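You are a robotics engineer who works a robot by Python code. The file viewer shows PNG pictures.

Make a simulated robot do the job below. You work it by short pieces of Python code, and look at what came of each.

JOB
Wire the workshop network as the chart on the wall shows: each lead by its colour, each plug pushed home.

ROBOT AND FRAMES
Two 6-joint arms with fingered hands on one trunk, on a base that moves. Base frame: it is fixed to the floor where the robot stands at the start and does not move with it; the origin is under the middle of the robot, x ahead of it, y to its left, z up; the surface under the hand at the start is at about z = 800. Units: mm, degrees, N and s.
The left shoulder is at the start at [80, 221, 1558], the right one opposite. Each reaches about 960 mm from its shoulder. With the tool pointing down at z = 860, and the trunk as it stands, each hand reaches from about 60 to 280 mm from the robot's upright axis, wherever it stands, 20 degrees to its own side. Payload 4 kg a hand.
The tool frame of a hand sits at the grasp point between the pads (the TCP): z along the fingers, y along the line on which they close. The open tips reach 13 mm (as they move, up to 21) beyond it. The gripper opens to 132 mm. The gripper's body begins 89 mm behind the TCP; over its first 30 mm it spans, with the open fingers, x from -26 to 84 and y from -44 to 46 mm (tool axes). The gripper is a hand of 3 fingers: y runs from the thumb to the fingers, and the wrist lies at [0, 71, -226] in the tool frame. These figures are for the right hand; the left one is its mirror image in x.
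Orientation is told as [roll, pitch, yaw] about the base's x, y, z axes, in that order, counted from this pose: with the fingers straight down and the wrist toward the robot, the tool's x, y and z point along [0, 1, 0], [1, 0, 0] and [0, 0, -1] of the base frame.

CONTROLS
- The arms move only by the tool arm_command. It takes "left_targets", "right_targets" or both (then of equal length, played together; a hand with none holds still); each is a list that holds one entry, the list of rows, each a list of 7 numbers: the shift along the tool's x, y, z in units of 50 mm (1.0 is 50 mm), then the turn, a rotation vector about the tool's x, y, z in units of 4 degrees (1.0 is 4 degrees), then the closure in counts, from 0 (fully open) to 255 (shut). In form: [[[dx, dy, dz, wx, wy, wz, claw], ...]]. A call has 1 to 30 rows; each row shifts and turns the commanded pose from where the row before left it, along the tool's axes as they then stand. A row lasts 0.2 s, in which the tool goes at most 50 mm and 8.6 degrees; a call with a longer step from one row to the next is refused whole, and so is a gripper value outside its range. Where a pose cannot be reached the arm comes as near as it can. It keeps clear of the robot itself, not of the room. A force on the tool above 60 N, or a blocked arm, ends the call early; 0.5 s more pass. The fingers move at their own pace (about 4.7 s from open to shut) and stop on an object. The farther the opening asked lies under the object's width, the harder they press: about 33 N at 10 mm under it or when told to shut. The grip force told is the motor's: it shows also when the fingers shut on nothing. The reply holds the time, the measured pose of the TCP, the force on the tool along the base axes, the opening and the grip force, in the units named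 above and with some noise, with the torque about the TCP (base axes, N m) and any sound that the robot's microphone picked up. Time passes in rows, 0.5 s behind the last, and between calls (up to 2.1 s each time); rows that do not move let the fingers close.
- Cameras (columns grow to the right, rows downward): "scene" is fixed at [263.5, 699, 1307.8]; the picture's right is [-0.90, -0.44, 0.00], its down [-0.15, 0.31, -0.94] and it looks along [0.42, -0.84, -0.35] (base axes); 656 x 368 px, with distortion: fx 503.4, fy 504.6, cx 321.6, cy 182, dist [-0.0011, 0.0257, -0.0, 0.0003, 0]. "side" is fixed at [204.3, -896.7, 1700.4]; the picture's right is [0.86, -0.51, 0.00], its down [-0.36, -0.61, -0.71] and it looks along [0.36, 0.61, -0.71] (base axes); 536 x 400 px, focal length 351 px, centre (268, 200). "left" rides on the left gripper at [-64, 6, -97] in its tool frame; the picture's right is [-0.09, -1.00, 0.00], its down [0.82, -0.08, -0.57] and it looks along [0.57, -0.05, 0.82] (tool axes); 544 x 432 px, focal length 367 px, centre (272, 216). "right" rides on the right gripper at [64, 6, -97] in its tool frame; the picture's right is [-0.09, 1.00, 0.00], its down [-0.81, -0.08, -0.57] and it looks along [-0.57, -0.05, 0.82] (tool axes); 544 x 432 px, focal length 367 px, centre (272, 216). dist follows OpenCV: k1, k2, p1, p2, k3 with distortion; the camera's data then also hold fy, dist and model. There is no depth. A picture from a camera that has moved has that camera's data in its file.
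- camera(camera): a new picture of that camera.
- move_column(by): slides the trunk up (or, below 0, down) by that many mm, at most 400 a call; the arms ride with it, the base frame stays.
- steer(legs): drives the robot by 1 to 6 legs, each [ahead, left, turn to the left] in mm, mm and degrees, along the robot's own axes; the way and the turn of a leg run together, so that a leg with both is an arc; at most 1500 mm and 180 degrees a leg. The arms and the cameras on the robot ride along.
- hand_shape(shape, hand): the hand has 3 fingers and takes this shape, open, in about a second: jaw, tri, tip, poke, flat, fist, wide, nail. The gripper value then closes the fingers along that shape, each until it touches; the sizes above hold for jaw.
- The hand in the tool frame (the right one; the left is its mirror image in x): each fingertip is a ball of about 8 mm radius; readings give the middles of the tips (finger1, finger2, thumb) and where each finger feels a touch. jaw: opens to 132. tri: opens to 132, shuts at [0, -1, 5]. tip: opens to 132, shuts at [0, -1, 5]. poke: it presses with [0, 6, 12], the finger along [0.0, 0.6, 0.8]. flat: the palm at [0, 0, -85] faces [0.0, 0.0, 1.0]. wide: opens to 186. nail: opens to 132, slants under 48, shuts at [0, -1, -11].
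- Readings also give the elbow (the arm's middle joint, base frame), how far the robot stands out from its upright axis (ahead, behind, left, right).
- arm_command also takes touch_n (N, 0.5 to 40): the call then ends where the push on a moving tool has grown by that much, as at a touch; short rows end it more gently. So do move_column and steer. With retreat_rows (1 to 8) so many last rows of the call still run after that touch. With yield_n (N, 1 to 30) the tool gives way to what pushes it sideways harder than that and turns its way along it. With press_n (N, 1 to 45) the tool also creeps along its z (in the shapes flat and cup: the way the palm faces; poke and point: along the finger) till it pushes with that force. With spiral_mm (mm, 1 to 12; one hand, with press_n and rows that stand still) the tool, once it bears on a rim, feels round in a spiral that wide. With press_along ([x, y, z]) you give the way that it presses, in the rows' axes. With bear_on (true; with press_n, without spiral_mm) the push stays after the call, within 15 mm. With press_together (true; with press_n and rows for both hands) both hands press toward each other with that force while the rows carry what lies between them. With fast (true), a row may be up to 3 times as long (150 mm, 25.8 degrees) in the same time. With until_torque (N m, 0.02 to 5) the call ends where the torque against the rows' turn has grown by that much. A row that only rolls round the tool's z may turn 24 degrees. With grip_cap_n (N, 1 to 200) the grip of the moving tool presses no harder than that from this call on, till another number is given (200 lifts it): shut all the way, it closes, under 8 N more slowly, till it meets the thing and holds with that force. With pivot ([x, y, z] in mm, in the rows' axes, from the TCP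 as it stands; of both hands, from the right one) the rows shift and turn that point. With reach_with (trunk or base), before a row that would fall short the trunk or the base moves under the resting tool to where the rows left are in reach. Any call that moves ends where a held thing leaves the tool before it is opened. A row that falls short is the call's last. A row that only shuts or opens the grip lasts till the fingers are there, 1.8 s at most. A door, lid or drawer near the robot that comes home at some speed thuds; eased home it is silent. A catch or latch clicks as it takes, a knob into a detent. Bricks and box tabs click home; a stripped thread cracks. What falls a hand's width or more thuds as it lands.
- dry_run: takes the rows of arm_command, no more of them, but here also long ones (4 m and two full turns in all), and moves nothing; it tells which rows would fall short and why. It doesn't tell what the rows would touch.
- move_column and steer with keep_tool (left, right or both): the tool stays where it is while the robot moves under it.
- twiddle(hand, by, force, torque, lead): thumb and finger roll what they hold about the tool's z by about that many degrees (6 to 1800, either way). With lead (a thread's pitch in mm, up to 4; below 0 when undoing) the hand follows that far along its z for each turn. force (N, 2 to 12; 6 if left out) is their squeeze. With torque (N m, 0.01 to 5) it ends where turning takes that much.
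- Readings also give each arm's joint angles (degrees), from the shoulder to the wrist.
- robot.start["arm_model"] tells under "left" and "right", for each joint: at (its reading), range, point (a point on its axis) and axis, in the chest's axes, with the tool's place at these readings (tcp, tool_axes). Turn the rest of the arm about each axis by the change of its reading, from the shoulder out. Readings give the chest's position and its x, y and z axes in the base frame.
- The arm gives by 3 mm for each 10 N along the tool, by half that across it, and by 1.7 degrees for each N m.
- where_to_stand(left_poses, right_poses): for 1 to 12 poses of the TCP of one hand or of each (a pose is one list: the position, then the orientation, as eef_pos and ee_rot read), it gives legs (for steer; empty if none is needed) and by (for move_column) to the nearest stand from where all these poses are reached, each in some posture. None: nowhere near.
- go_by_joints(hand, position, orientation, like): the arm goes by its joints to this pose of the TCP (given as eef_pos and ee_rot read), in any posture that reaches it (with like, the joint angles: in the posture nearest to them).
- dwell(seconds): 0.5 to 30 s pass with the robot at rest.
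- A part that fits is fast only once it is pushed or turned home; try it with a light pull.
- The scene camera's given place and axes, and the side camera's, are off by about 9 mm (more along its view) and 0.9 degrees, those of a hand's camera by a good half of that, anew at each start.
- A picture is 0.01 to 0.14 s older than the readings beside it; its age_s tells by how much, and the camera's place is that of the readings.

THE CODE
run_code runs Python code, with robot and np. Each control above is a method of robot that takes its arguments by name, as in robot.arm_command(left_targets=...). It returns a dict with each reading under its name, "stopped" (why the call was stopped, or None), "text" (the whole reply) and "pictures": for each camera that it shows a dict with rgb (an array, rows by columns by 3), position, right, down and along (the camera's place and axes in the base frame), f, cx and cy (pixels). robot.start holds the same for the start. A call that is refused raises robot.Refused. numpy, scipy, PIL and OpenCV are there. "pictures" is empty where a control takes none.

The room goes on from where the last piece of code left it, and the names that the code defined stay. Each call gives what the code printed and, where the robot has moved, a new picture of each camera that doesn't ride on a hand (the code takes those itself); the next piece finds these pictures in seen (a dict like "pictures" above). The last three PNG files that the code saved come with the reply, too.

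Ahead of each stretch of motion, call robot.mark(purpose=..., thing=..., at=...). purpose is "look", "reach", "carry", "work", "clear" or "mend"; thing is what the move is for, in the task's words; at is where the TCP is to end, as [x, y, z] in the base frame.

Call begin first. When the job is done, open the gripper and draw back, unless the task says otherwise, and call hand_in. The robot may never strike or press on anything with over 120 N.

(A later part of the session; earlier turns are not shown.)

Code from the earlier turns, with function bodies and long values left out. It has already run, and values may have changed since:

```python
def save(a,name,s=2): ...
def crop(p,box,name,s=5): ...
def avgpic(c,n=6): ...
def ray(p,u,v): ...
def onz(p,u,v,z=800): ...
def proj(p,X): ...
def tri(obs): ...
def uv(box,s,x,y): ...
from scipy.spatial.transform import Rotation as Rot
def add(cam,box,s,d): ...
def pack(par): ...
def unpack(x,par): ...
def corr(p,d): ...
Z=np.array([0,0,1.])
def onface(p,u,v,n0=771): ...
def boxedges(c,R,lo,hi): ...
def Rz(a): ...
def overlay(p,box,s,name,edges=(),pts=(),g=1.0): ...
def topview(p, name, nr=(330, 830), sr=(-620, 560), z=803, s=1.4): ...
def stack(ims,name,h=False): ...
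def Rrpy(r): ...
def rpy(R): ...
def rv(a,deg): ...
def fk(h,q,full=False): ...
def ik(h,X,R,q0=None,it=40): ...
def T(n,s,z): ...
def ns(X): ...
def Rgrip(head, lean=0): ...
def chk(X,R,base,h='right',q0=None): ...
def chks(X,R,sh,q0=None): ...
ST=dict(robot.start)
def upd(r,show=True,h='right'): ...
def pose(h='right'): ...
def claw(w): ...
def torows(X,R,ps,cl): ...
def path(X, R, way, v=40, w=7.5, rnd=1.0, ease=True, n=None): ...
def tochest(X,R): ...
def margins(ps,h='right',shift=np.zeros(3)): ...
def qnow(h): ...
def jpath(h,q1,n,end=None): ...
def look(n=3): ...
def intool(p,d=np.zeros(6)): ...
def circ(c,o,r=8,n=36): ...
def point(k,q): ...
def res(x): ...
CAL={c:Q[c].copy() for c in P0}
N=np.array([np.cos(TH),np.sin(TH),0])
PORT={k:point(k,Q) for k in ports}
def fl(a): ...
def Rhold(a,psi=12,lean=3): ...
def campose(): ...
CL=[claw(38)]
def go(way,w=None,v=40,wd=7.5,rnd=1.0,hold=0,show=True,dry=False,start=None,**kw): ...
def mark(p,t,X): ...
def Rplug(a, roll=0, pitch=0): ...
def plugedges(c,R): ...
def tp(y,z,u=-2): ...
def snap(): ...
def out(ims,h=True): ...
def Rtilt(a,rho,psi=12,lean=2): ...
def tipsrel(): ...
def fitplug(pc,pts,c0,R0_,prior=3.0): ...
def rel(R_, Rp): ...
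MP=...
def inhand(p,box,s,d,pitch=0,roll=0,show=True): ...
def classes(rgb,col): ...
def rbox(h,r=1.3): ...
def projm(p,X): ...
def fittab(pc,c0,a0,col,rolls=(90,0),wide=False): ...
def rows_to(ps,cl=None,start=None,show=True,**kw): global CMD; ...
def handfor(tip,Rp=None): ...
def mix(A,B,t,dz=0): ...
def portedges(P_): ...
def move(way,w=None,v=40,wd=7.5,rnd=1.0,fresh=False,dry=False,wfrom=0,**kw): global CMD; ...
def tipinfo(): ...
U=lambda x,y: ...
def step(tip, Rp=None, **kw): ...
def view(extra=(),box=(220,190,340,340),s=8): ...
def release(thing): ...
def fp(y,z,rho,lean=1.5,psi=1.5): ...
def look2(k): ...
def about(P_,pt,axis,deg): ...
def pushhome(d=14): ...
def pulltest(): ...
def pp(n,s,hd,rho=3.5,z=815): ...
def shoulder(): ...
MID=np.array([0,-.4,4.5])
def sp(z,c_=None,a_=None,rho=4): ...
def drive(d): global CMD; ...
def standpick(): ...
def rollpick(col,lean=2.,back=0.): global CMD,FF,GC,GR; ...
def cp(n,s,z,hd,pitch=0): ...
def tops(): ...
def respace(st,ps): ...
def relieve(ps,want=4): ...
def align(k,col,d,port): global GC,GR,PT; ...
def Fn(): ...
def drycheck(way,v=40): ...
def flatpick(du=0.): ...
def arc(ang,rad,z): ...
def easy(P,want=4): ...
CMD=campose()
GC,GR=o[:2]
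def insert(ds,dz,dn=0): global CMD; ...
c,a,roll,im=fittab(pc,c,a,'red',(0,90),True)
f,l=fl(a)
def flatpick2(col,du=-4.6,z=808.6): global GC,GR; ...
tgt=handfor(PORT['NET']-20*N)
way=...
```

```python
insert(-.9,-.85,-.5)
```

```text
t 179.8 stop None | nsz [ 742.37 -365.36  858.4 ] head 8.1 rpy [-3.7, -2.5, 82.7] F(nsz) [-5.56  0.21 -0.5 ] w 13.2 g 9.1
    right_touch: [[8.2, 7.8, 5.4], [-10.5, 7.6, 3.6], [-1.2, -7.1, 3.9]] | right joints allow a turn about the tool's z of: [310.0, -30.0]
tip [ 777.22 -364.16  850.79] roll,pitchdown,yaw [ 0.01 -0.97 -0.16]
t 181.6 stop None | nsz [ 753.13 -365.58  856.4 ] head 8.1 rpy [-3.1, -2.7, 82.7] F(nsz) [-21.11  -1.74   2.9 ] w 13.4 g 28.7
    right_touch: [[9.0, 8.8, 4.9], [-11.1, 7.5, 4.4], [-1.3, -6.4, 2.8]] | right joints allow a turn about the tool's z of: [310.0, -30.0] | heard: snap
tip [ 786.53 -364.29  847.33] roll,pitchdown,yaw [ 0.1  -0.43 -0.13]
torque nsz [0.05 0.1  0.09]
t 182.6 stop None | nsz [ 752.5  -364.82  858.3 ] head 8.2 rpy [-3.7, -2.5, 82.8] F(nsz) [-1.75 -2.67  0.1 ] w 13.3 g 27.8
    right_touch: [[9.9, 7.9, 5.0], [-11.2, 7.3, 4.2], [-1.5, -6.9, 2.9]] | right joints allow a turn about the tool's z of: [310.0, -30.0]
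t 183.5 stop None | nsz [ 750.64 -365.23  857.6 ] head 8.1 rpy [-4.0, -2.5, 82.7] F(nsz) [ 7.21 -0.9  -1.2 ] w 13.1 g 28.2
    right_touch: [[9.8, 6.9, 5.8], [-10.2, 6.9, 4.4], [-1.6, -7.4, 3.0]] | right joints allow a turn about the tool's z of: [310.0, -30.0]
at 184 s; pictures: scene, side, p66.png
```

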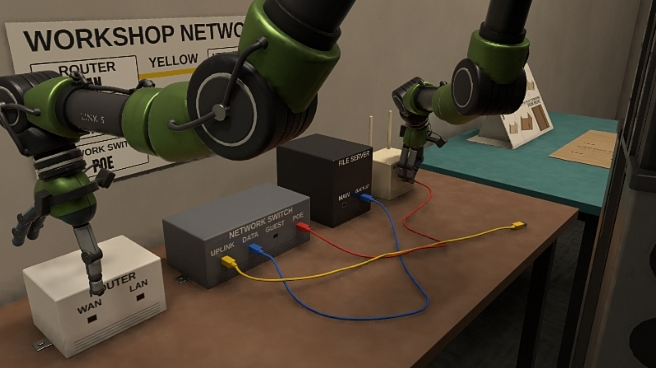

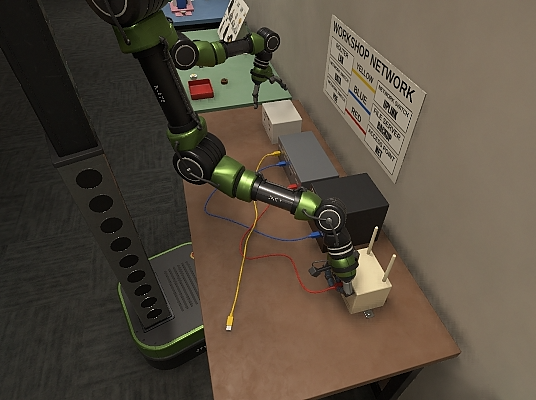

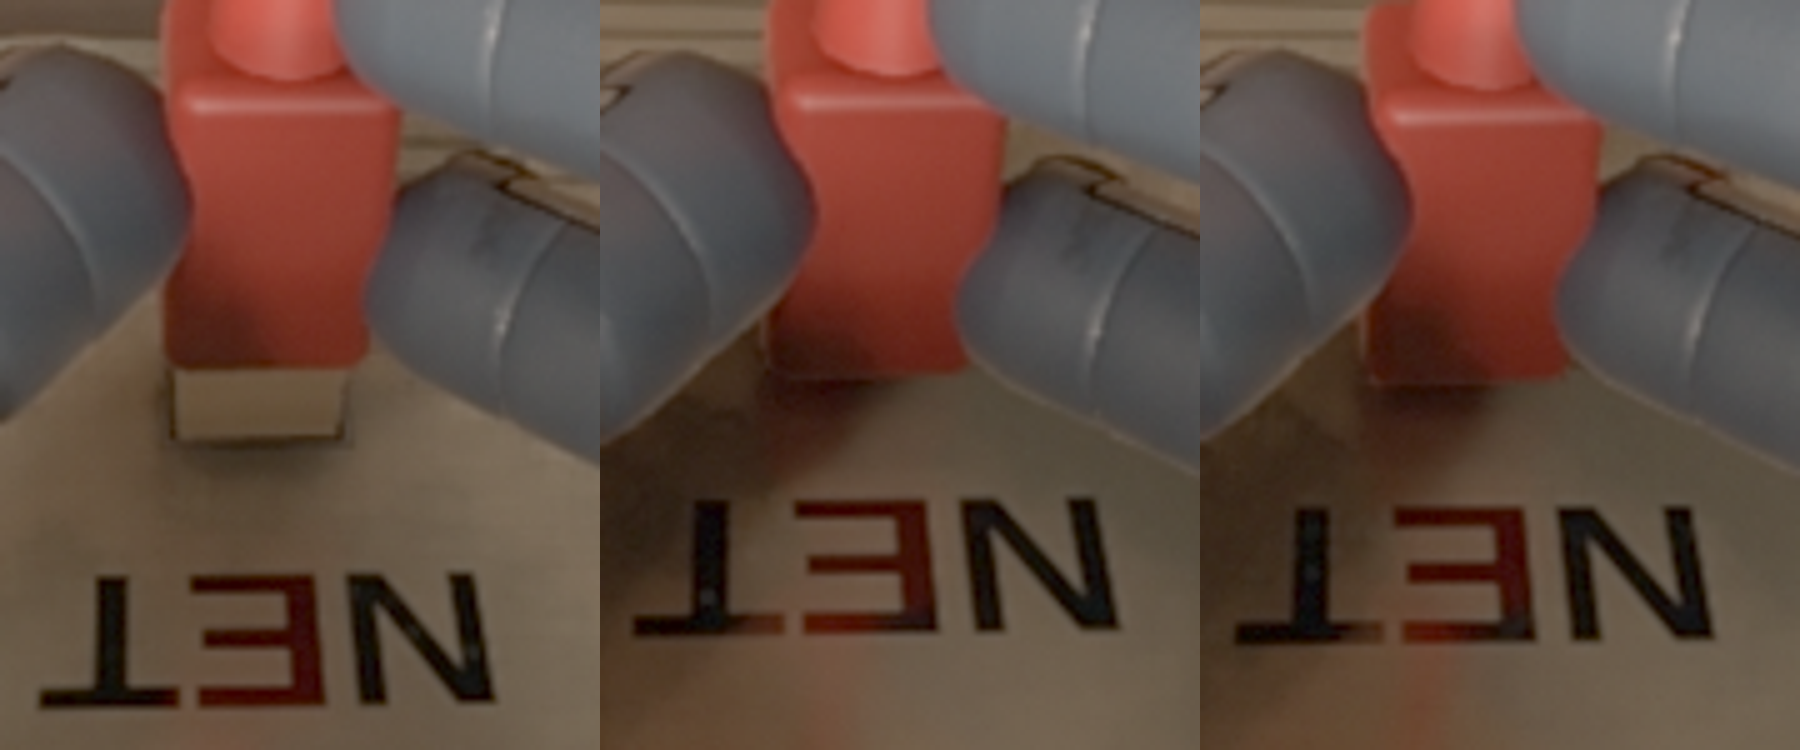

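```python
tops()
ps_=corr(avgpic('side',6),CAL['side']);pk=corr(avgpic('scene',6),CAL['scene'])
c,a=T(448,-361,0),-110.;f,l=fl(a)
ims=[]
for p in (ps_,pk):
    u=proj(p,c+806*Z).astype(int)
    ims.append(overlay(p,(u[0]-25,u[1]-25,u[0]+25,u[1]+25),16,None,plugedges(c+806.2*Z,Rplug(a)),g=.7))
out(ims)
```

```text
at 184 s; pictures: p67.png, p68.png
```

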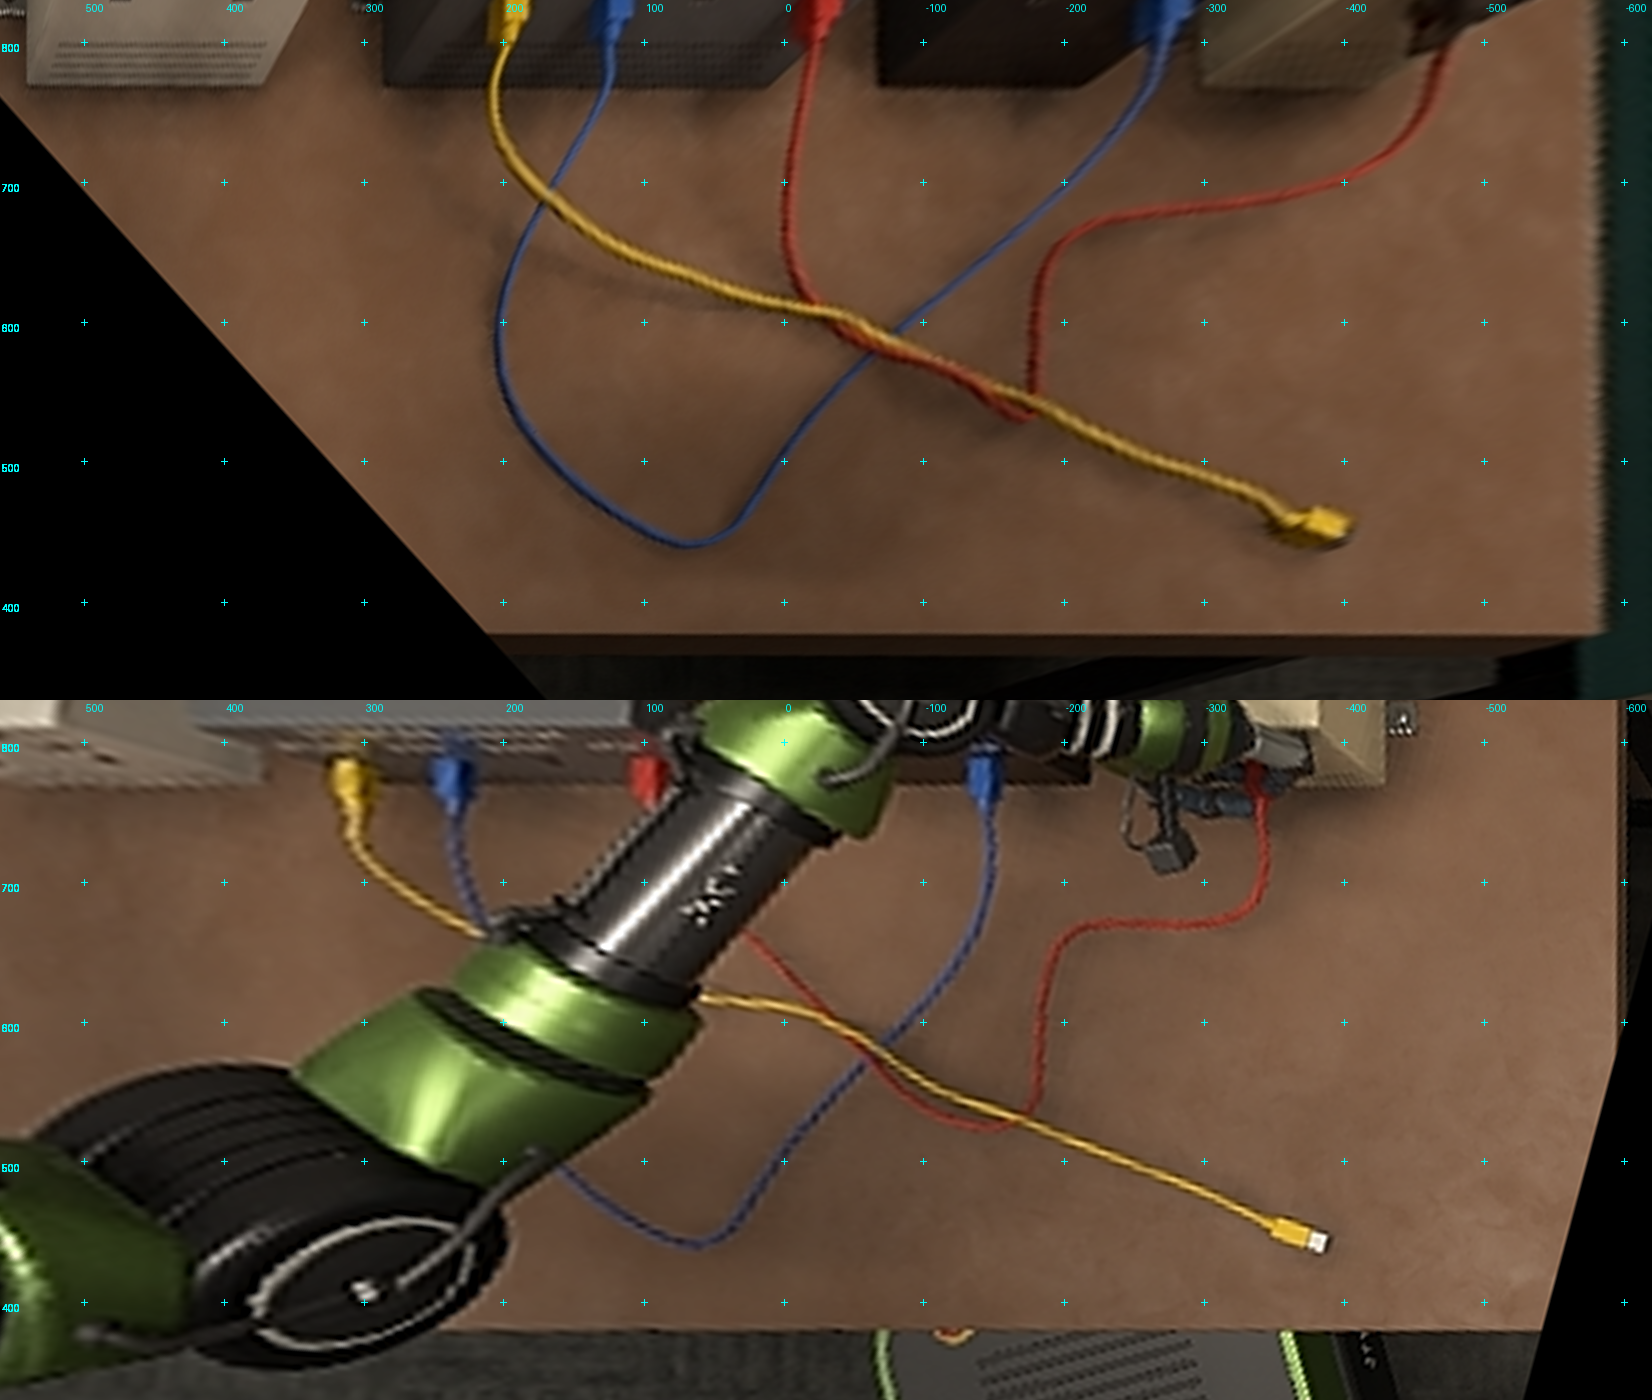

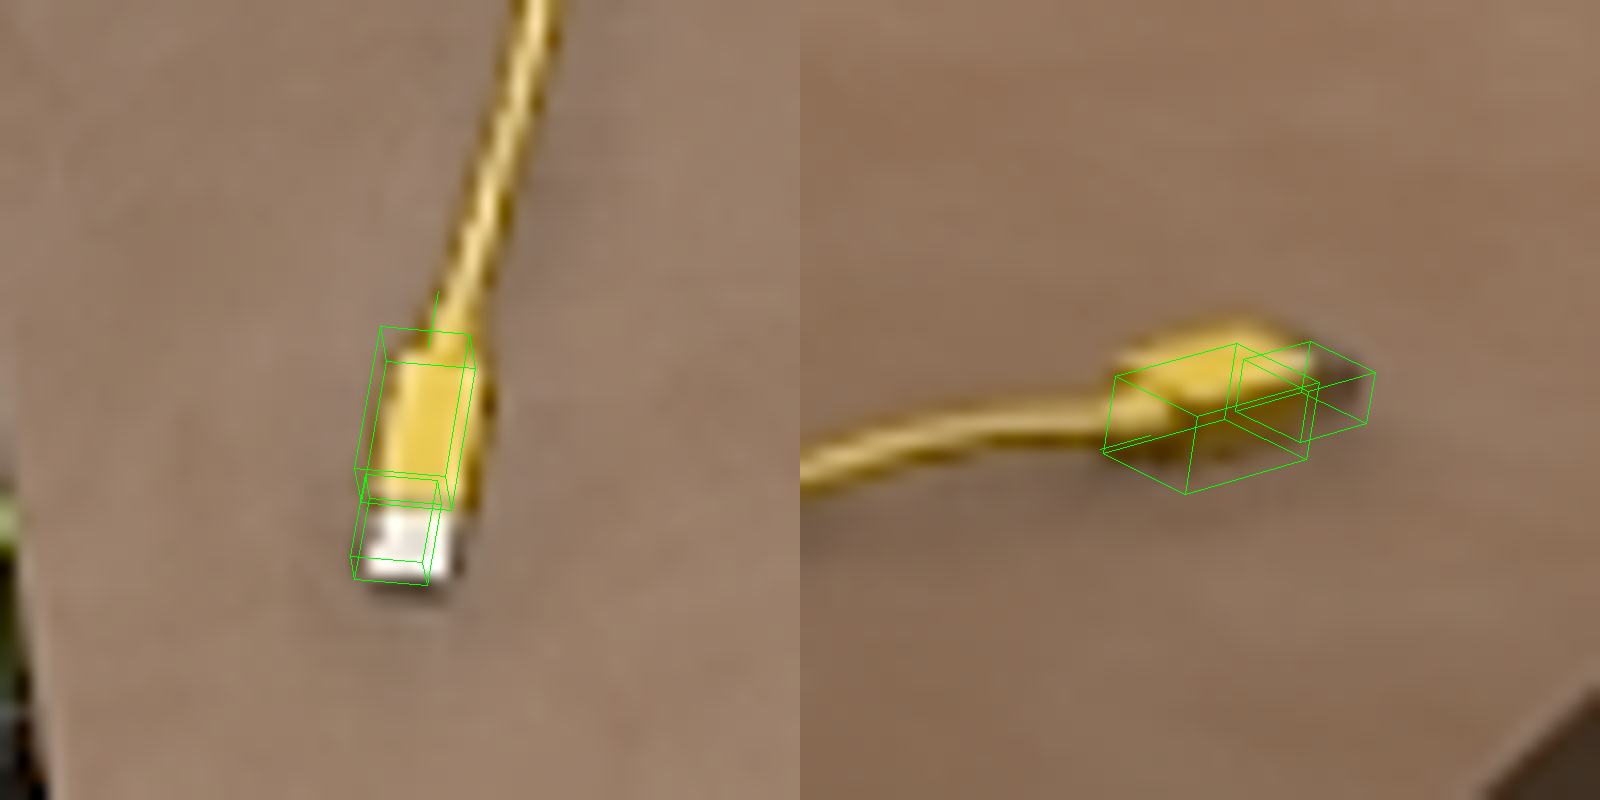

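```python
c,a=T(451,-362,0),-111.;f,l=fl(a)
R=Rtilt(a,2.5,2,2.5);g=(c-4.6*f+844*Z-R@MID,R)
wy=lambda:[(CMD[0]-16*N+32*Z,CMD[1],20),(T(650,-385,890),mix(CMD,g,.35)[1]),(T(520,-385,872),mix(CMD,g,.85)[1]),g+(25,)]
move(wy(),dry=True);drycheck(wy())
release('red plug in NET')
mark('reach','yellow plug, loose end',g[0]-35*Z)
move(wy(),wd=8.3)
pc=corr(look(),CAL['right']);c,a,roll,im=fittab(pc,c,a,'yellow',(0,90,20,-20),True);f,l=fl(a)
out([overlay(pc,(0,0,544,432),2,None,g=.6),im])
```

```text
rows 21 margins [50, 48, 48, 50, 47, 43, 40, 36, 32, 29, 26, 23, 20, 17, 14, 11, 10, 9, 8, 8, 8] [  81.78   -6.02   89.1   -29.43 -106.99  -48.71]
21 every row is in reach
t 189.1 stop None | nsz [ 454.24 -356.66  847.9 ] head -109.3 rpy [-2.6, -2.8, -34.8] F(nsz) [ 0.34 -0.84  0.4 ] w 26.2 g 0.0
    right joints allow a turn about the tool's z of: [20.0, -120.0]
    rows 20 minmargin 8 err cam [ 0.46 -0.12  0.16] err read [ 1.33  0.92 -0.61]
roll 0 score -2186
roll 90 score -2014
roll 20 score -2010
roll -20 score -2009
plug [ 450.25 -367.63    0.  ] head -110.1 roll 0
at 189 s; pictures: scene, side, p69.png
```

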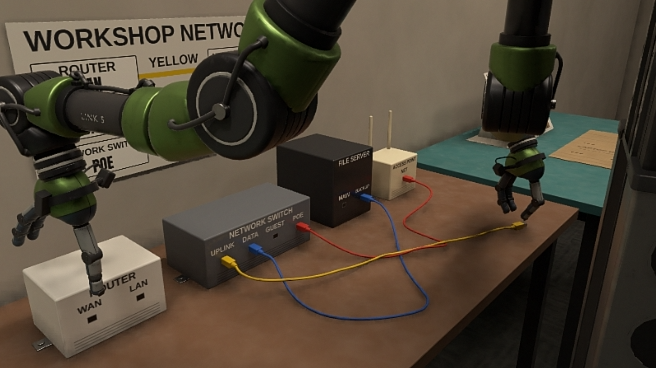

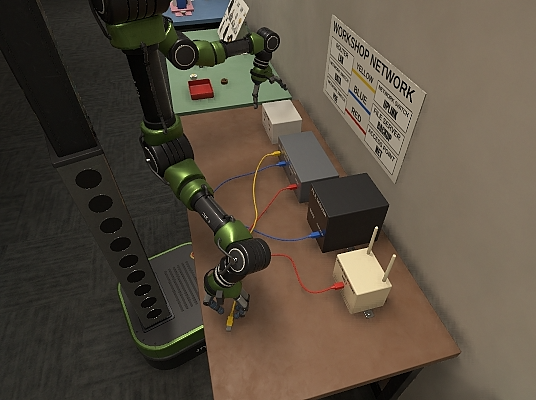

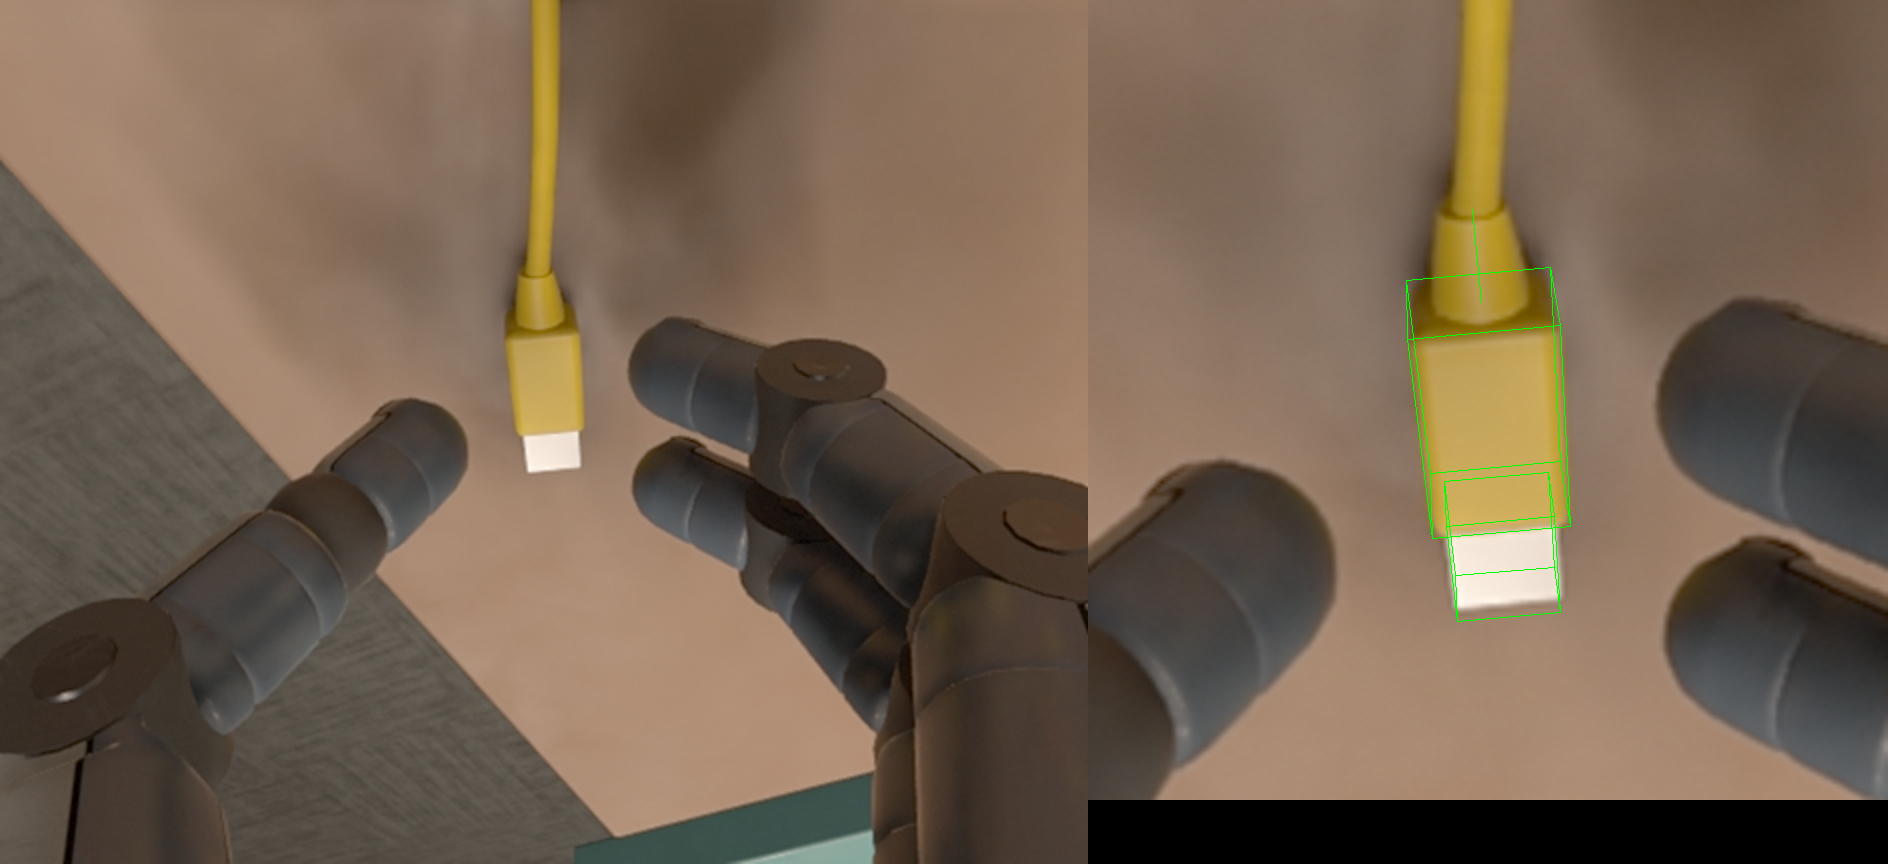

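```python
u=proj(pc,c+806.2*Z).astype(int);bx=(u[0]-100,u[1]-100)
d=dict(rl=(1425,342),rr=(1545,333),fl=(1434,534),fr=(1566,525),nl=(1455,609),nr=(1561,600),boot=(1477,212))
cc,Rp,e=fitplug(pc,[(MP[k],uv(bx,4,v[0]-1088,v[1])) for k,v in d.items()],c+807*Z,Rplug(a),2.5)
print(ns(cc),Rot.from_matrix(Rplug(0).T@Rp).as_euler('xyz',degrees=True),e)
ims=[]
for p in (ps_,pk):
    u=proj(p,c+806*Z).astype(int)
    ims.append(overlay(p,(u[0]-20,u[1]-20,u[0]+20,u[1]+20),12,None,plugedges(c+806.2*Z,Rplug(a)),g=.7))
    ims.append(overlay(p,(u[0]-20,u[1]-20,u[0]+20,u[1]+20),12,None,plugedges(cc,Rp),g=.7))
out(ims)
```

```text
[ 450.18 -368.32  805.49] [   1.51    0.63 -110.44] 0.5757758141757284
at 189 s; pictures: p70.png
```

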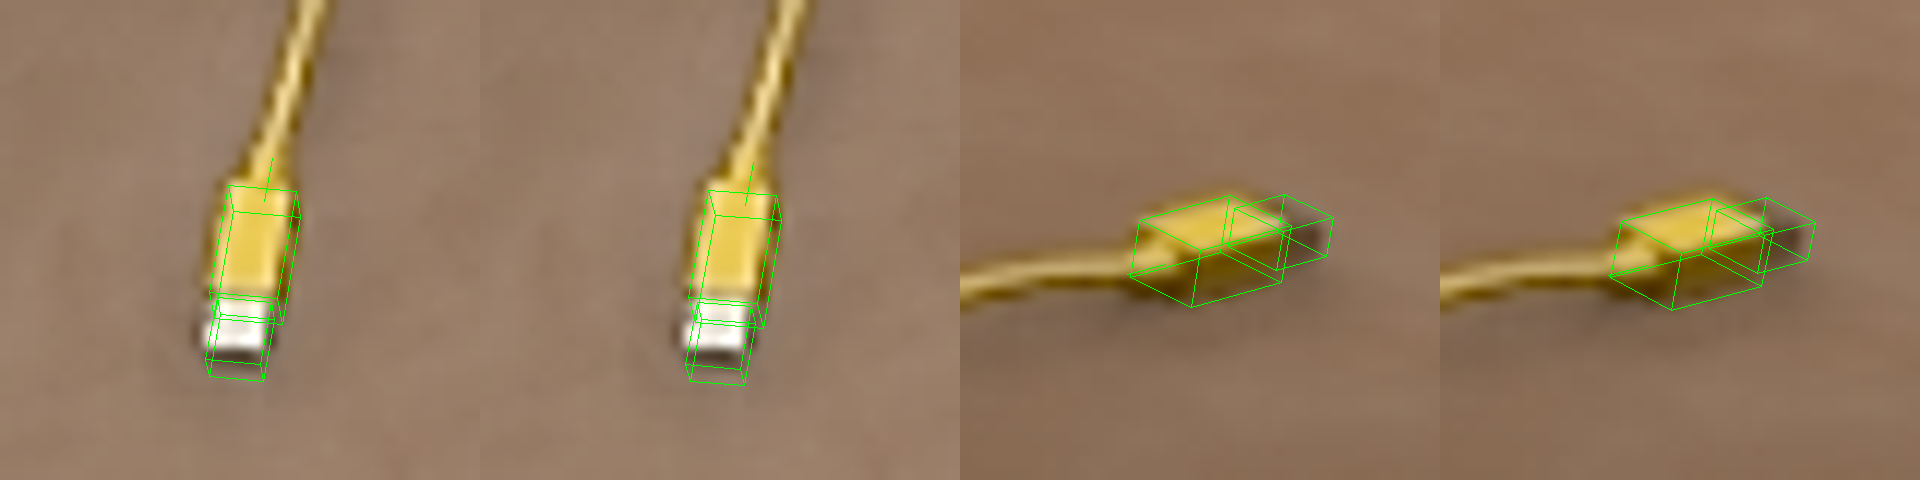

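```python
flatpick2('yellow',-4.2,808.4)
X,R=pose('left');print([ns(X+R@t) for t in np.array(ST['left_fingertips'])])
way=[(CMD[0]+4*Z,CMD[1],2.5),(CMD[0]+22*Z,CMD[1],15),cp(520,-345,880,-78,0),cp(615,-230,935,-32,4),cp(640,-60,955,5,6),cp(625,110,935,15,4),easy(cp(610,240,890,12,2))]
move(way,dry=True,wd=8.2);drycheck(way)
```

```text
t 190.3 stop None | nsz [ 451.97 -361.55  814.7 ] head -108.2 rpy [-2.6, -1.8, -33.7] F(nsz) [0.79 1.26 5.4 ] w 23.6 g 0.0
    right_touch: [-, -, [4.6, -21.0, 14.1]] | right joints allow a turn about the tool's z of: [230.0, -110.0]
    rows 5 minmargin 9 err cam [-0.38  0.28  2.59] err read [0.01 2.01 1.79]
tips u,l,z [[-17.0, 18.6, 810.4], [7.7, 18.7, 811.4], [-3.7, -20.2, 810.8]] [[12.1, 19.1, 5.1], [-12.7, 18.4, 5.3], [0.0, -20.1, 4.1]]
t 191.7 stop None | nsz [ 451.54 -361.88  814.5 ] head -108.2 rpy [-2.6, -1.7, -33.7] F(nsz) [-1.91  0.51  4.1 ] w 13.2 g 6.2
    right_mean force: [-0.97, 1.0, 4.37] | right_touch: [[8.6, 6.9, 5.0], [-11.2, 6.5, 5.0], [1.8, -11.8, 7.8]] | right joints allow a turn about the tool's z of: [230.0, -110.0]
tips u,l,z [[-15.9, 12.2, 810.5], [7.9, 12.3, 810.8], [-3.1, -15.9, 811.5]] [[11.7, 12.9, 4.7], [-12.1, 12.2, 5.5], [-0.2, -15.6, 3.4]]
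roll 0 score -2845
plug [ 448.61 -367.97    0.  ] head -110.9 roll 0
0.8839657644916881 -1.4292214289627398
[-4.45 -1.42  9.05] lean 2.7 sideroll 1.8 psi 2.7
[array([869.96, 522.96, 967.95]), array([864.39, 546.22, 968.37]), array([731.61, 496.06, 917.83])]
rows 28 margins [14, 13, 12, 11, 11, 11, 12, 12, 14, 15, 16, 17, 18, 19, 20, 20, 20, 20, 18, 15, 11, 8, 5, 4, 4, 4, 4, 4] [ -46.22    1.89   89.14  -31.17 -111.1   -48.48]
29 right hand would fall short: row 17, 18, 19, 20, 21 (row 17: the arm would meet the robot's body; short by 10.0 mm and 2.0 degrees; another posture of the arm reaches the last pose; with reach_with the robot looks for a place from which the rows are in reach)
Traceback (most recent call last):
  File "code95", line 4, in <module>
    move(way,dry=True,wd=8.2);drycheck(way)
                              ~~~~~~~~^^^^^
  File "code68", line 8, in drycheck
    ps=relieve(path(*CMD,way,v,7.5,1));t=robot.dry_run(right_targets=[torows(*CMD,ps,CL[0])])['text'].split('\n')[0];print(len(ps),t);assert 'every row' in t
                                                                                                                                             ^^^^^^^^^^^^^^^^
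AssertionError
at 192 s; pictures: scene, side, p71.png
```

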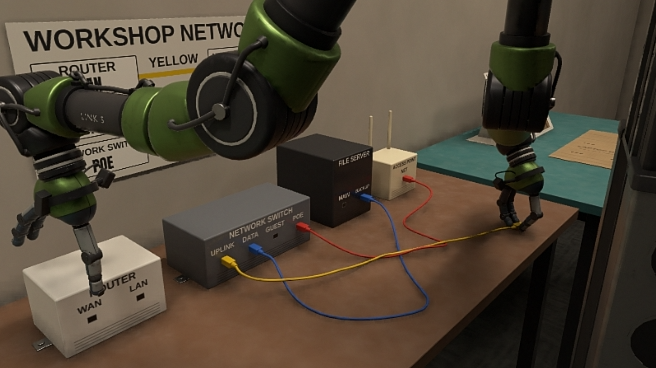

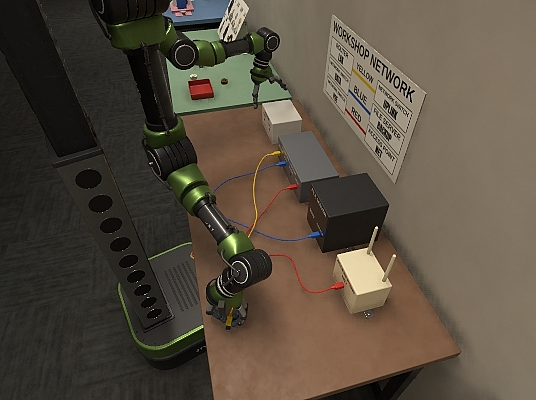

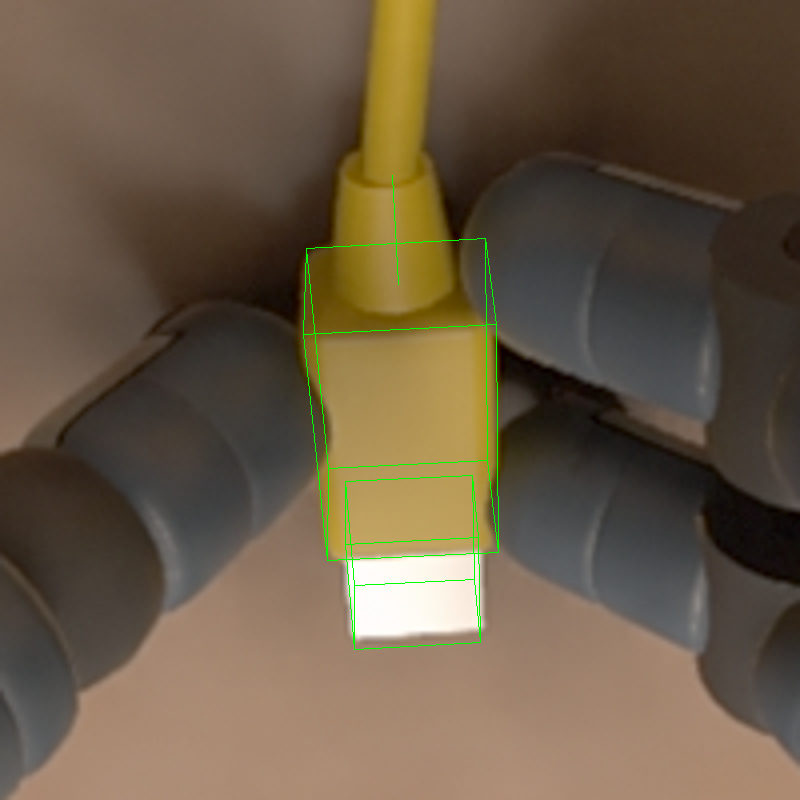

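```python
cands=[]
for n1,n2,z1,h1,h2,p in [(630,660,930,-42,-12,6),(640,675,935,-35,-5,6),(625,650,930,-45,-18,8),(640,670,945,-40,-8,9)]:
    way=[(CMD[0]+4*Z,CMD[1],2.5),(CMD[0]+22*Z,CMD[1],15),cp(525,-345,875,-82,1),cp(n1,-230,z1-15,h1,p*.7),cp(n2,-60,z1,h2,p),cp(n2-15,110,z1-8,6,5),easy(cp(620,240,892,10,2))]
    try: drycheck(way);cands.append(way)
    except AssertionError: pass
```

```text
26 every row is in reach
27 every row is in reach
26 every row is in reach
27 every row is in reach
at 192 s; pictures: scene, side
```

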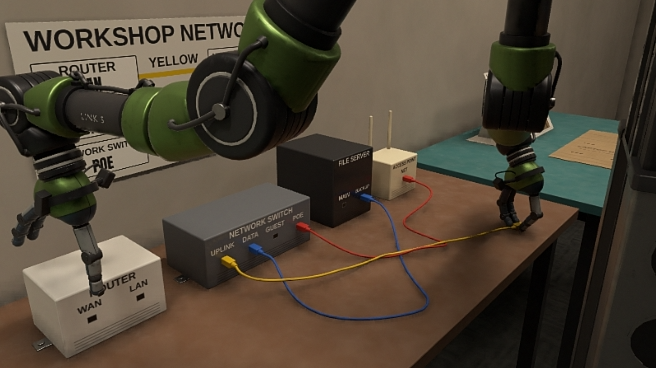

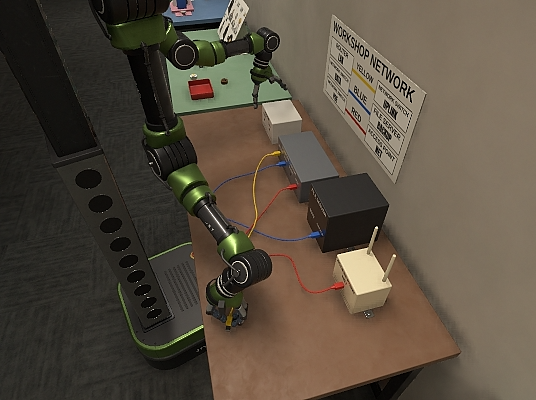

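```python
mark('carry','yellow plug to router LAN',handfor(PORT['LAN']-20*N)[0])
r=move(cands[0],w=6.5,grip_cap_n=9)
tops()
out(overlay(look(),(0,0,544,432),2,None,g=.6))
```

```text
t 198.2 stop None | nsz [615.58 239.52 899.  ] head 14.6 rpy [-7.4, -4.5, 89.6] F(nsz) [-0.74 -0.31 -0.1 ] w 12.5 g 6.3
    right_touch: [[9.1, 6.5, 4.7], [-10.8, 5.9, 4.5], [-0.8, -8.4, 3.8]] | right joints allow a turn about the tool's z of: [10.0, -120.0]
    rows 26 minmargin 4 err cam [ 1.04  2.62 -1.11] err read [ 0.91 -0.49 -1.68]
at 198 s; pictures: scene, side, p72.png, p73.png
```

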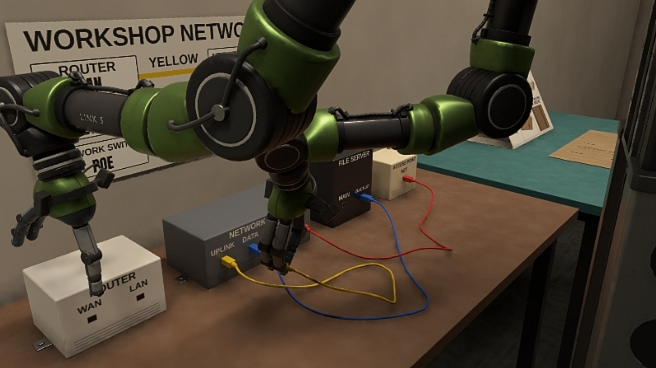

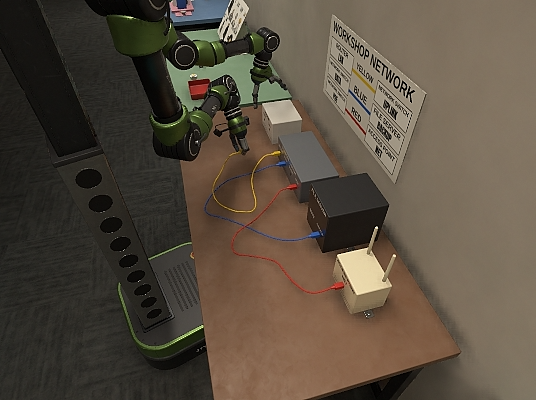

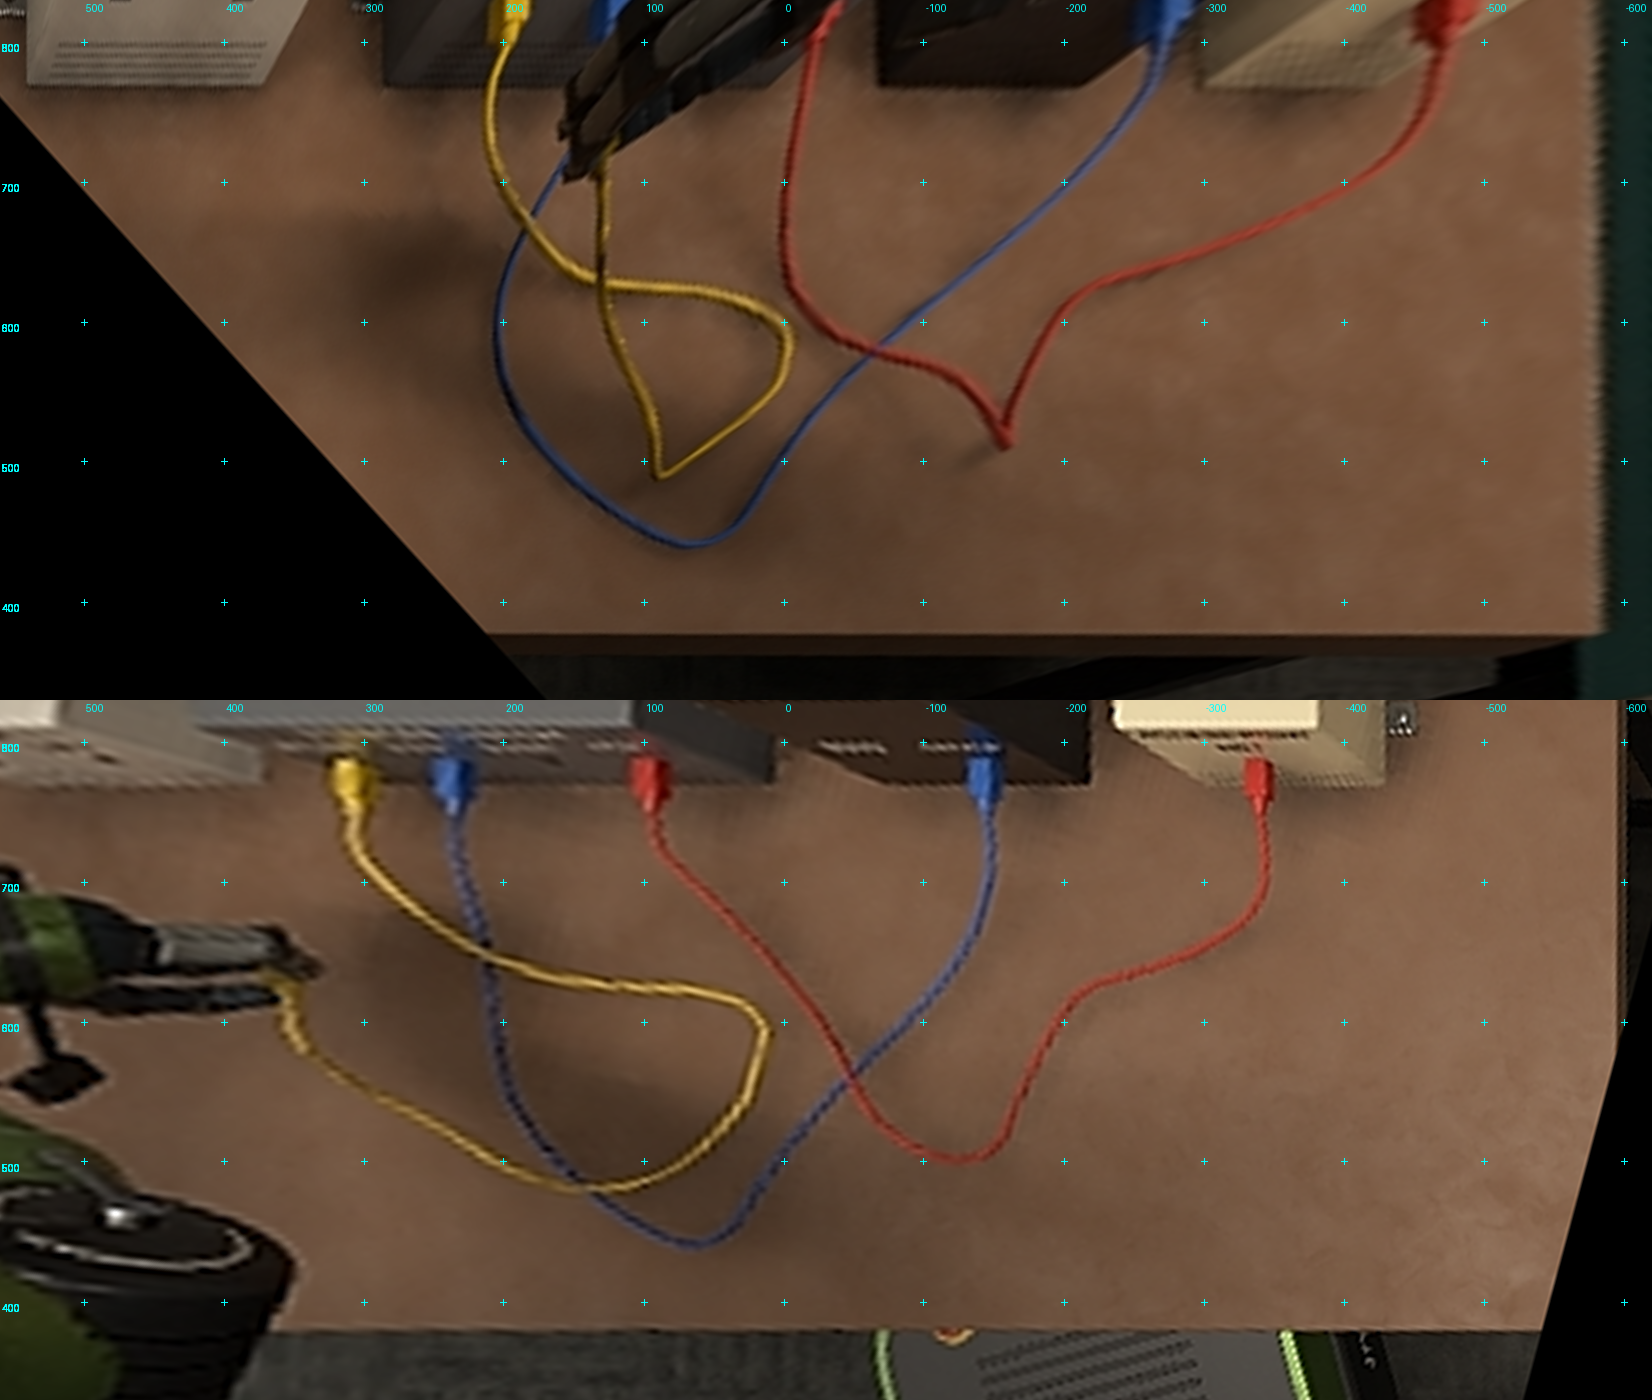

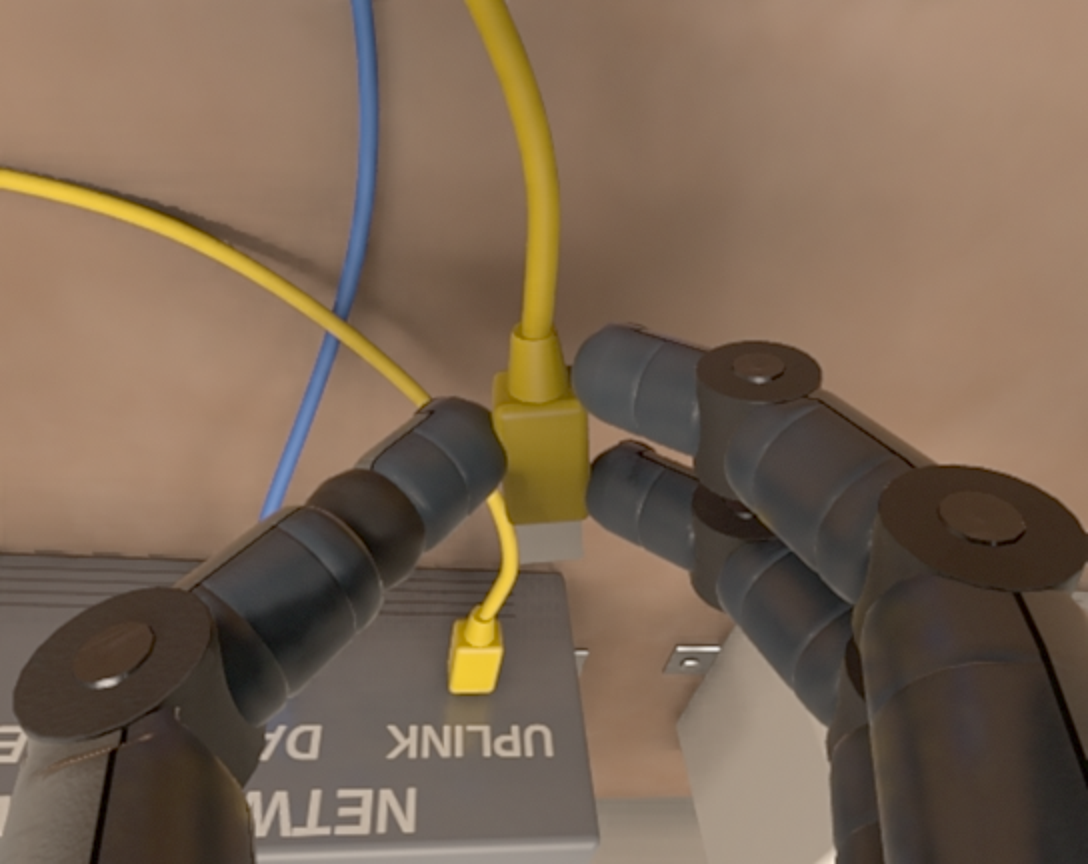

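```python
r=drive(T(378,98,0)-T(*ns(shoulder())[:2],0))
assert not r['stopped']
pc=corr(look(),CAL['right']);im0=overlay(pc,(0,0,544,432),2,None,portedges(PORT['LAN']),g=.6);out(im0)
tgt=handfor(PORT['LAN']-20*N+.7*Z)
way=[(tgt[0]-35*N+2*Z,tgt[1]),tgt+(15,)]
drycheck(way)
move(way,grip_cap_n=9);tipinfo();pc=look2('LAN')
```

```text
t 200.2 stop None | nsz [618.4  399.87 899.6 ] head 14.6 rpy [-7.4, -4.4, 89.6] F(nsz) [-0.78  0.93  0.7 ] w 12.5 g 6.4
    right_touch: [[8.5, 8.1, 4.7], [-10.6, 5.3, 5.5], [0.5, -7.7, 3.4]]
shoulder [ 380.1    98.38 1533.37] left [800.36 674.25 947.  ]
7 every row is in reach
t 202.1 stop None | nsz [720.36 415.44 859.5 ] head 2.8 rpy [-2.9, -1.6, 77.3] F(nsz) [ 0.45  0.23 -0.1 ] w 12.7 g 6.0
    right_touch: [[9.2, 6.7, 4.8], [-12.0, 5.8, 4.6], [0.3, -8.2, 3.5]] | right joints allow a turn about the tool's z of: [220.0, -120.0]
    rows 7 minmargin 4 err cam [ 0.68 -1.55  1.71] err read [ 0.5  -1.76  0.74]
tip [752.01 414.72 851.7 ] roll,pitchdown,yaw [-0.2  -0.17  0.05]
at 202 s; pictures: scene, side, p74.png, p75.png
```

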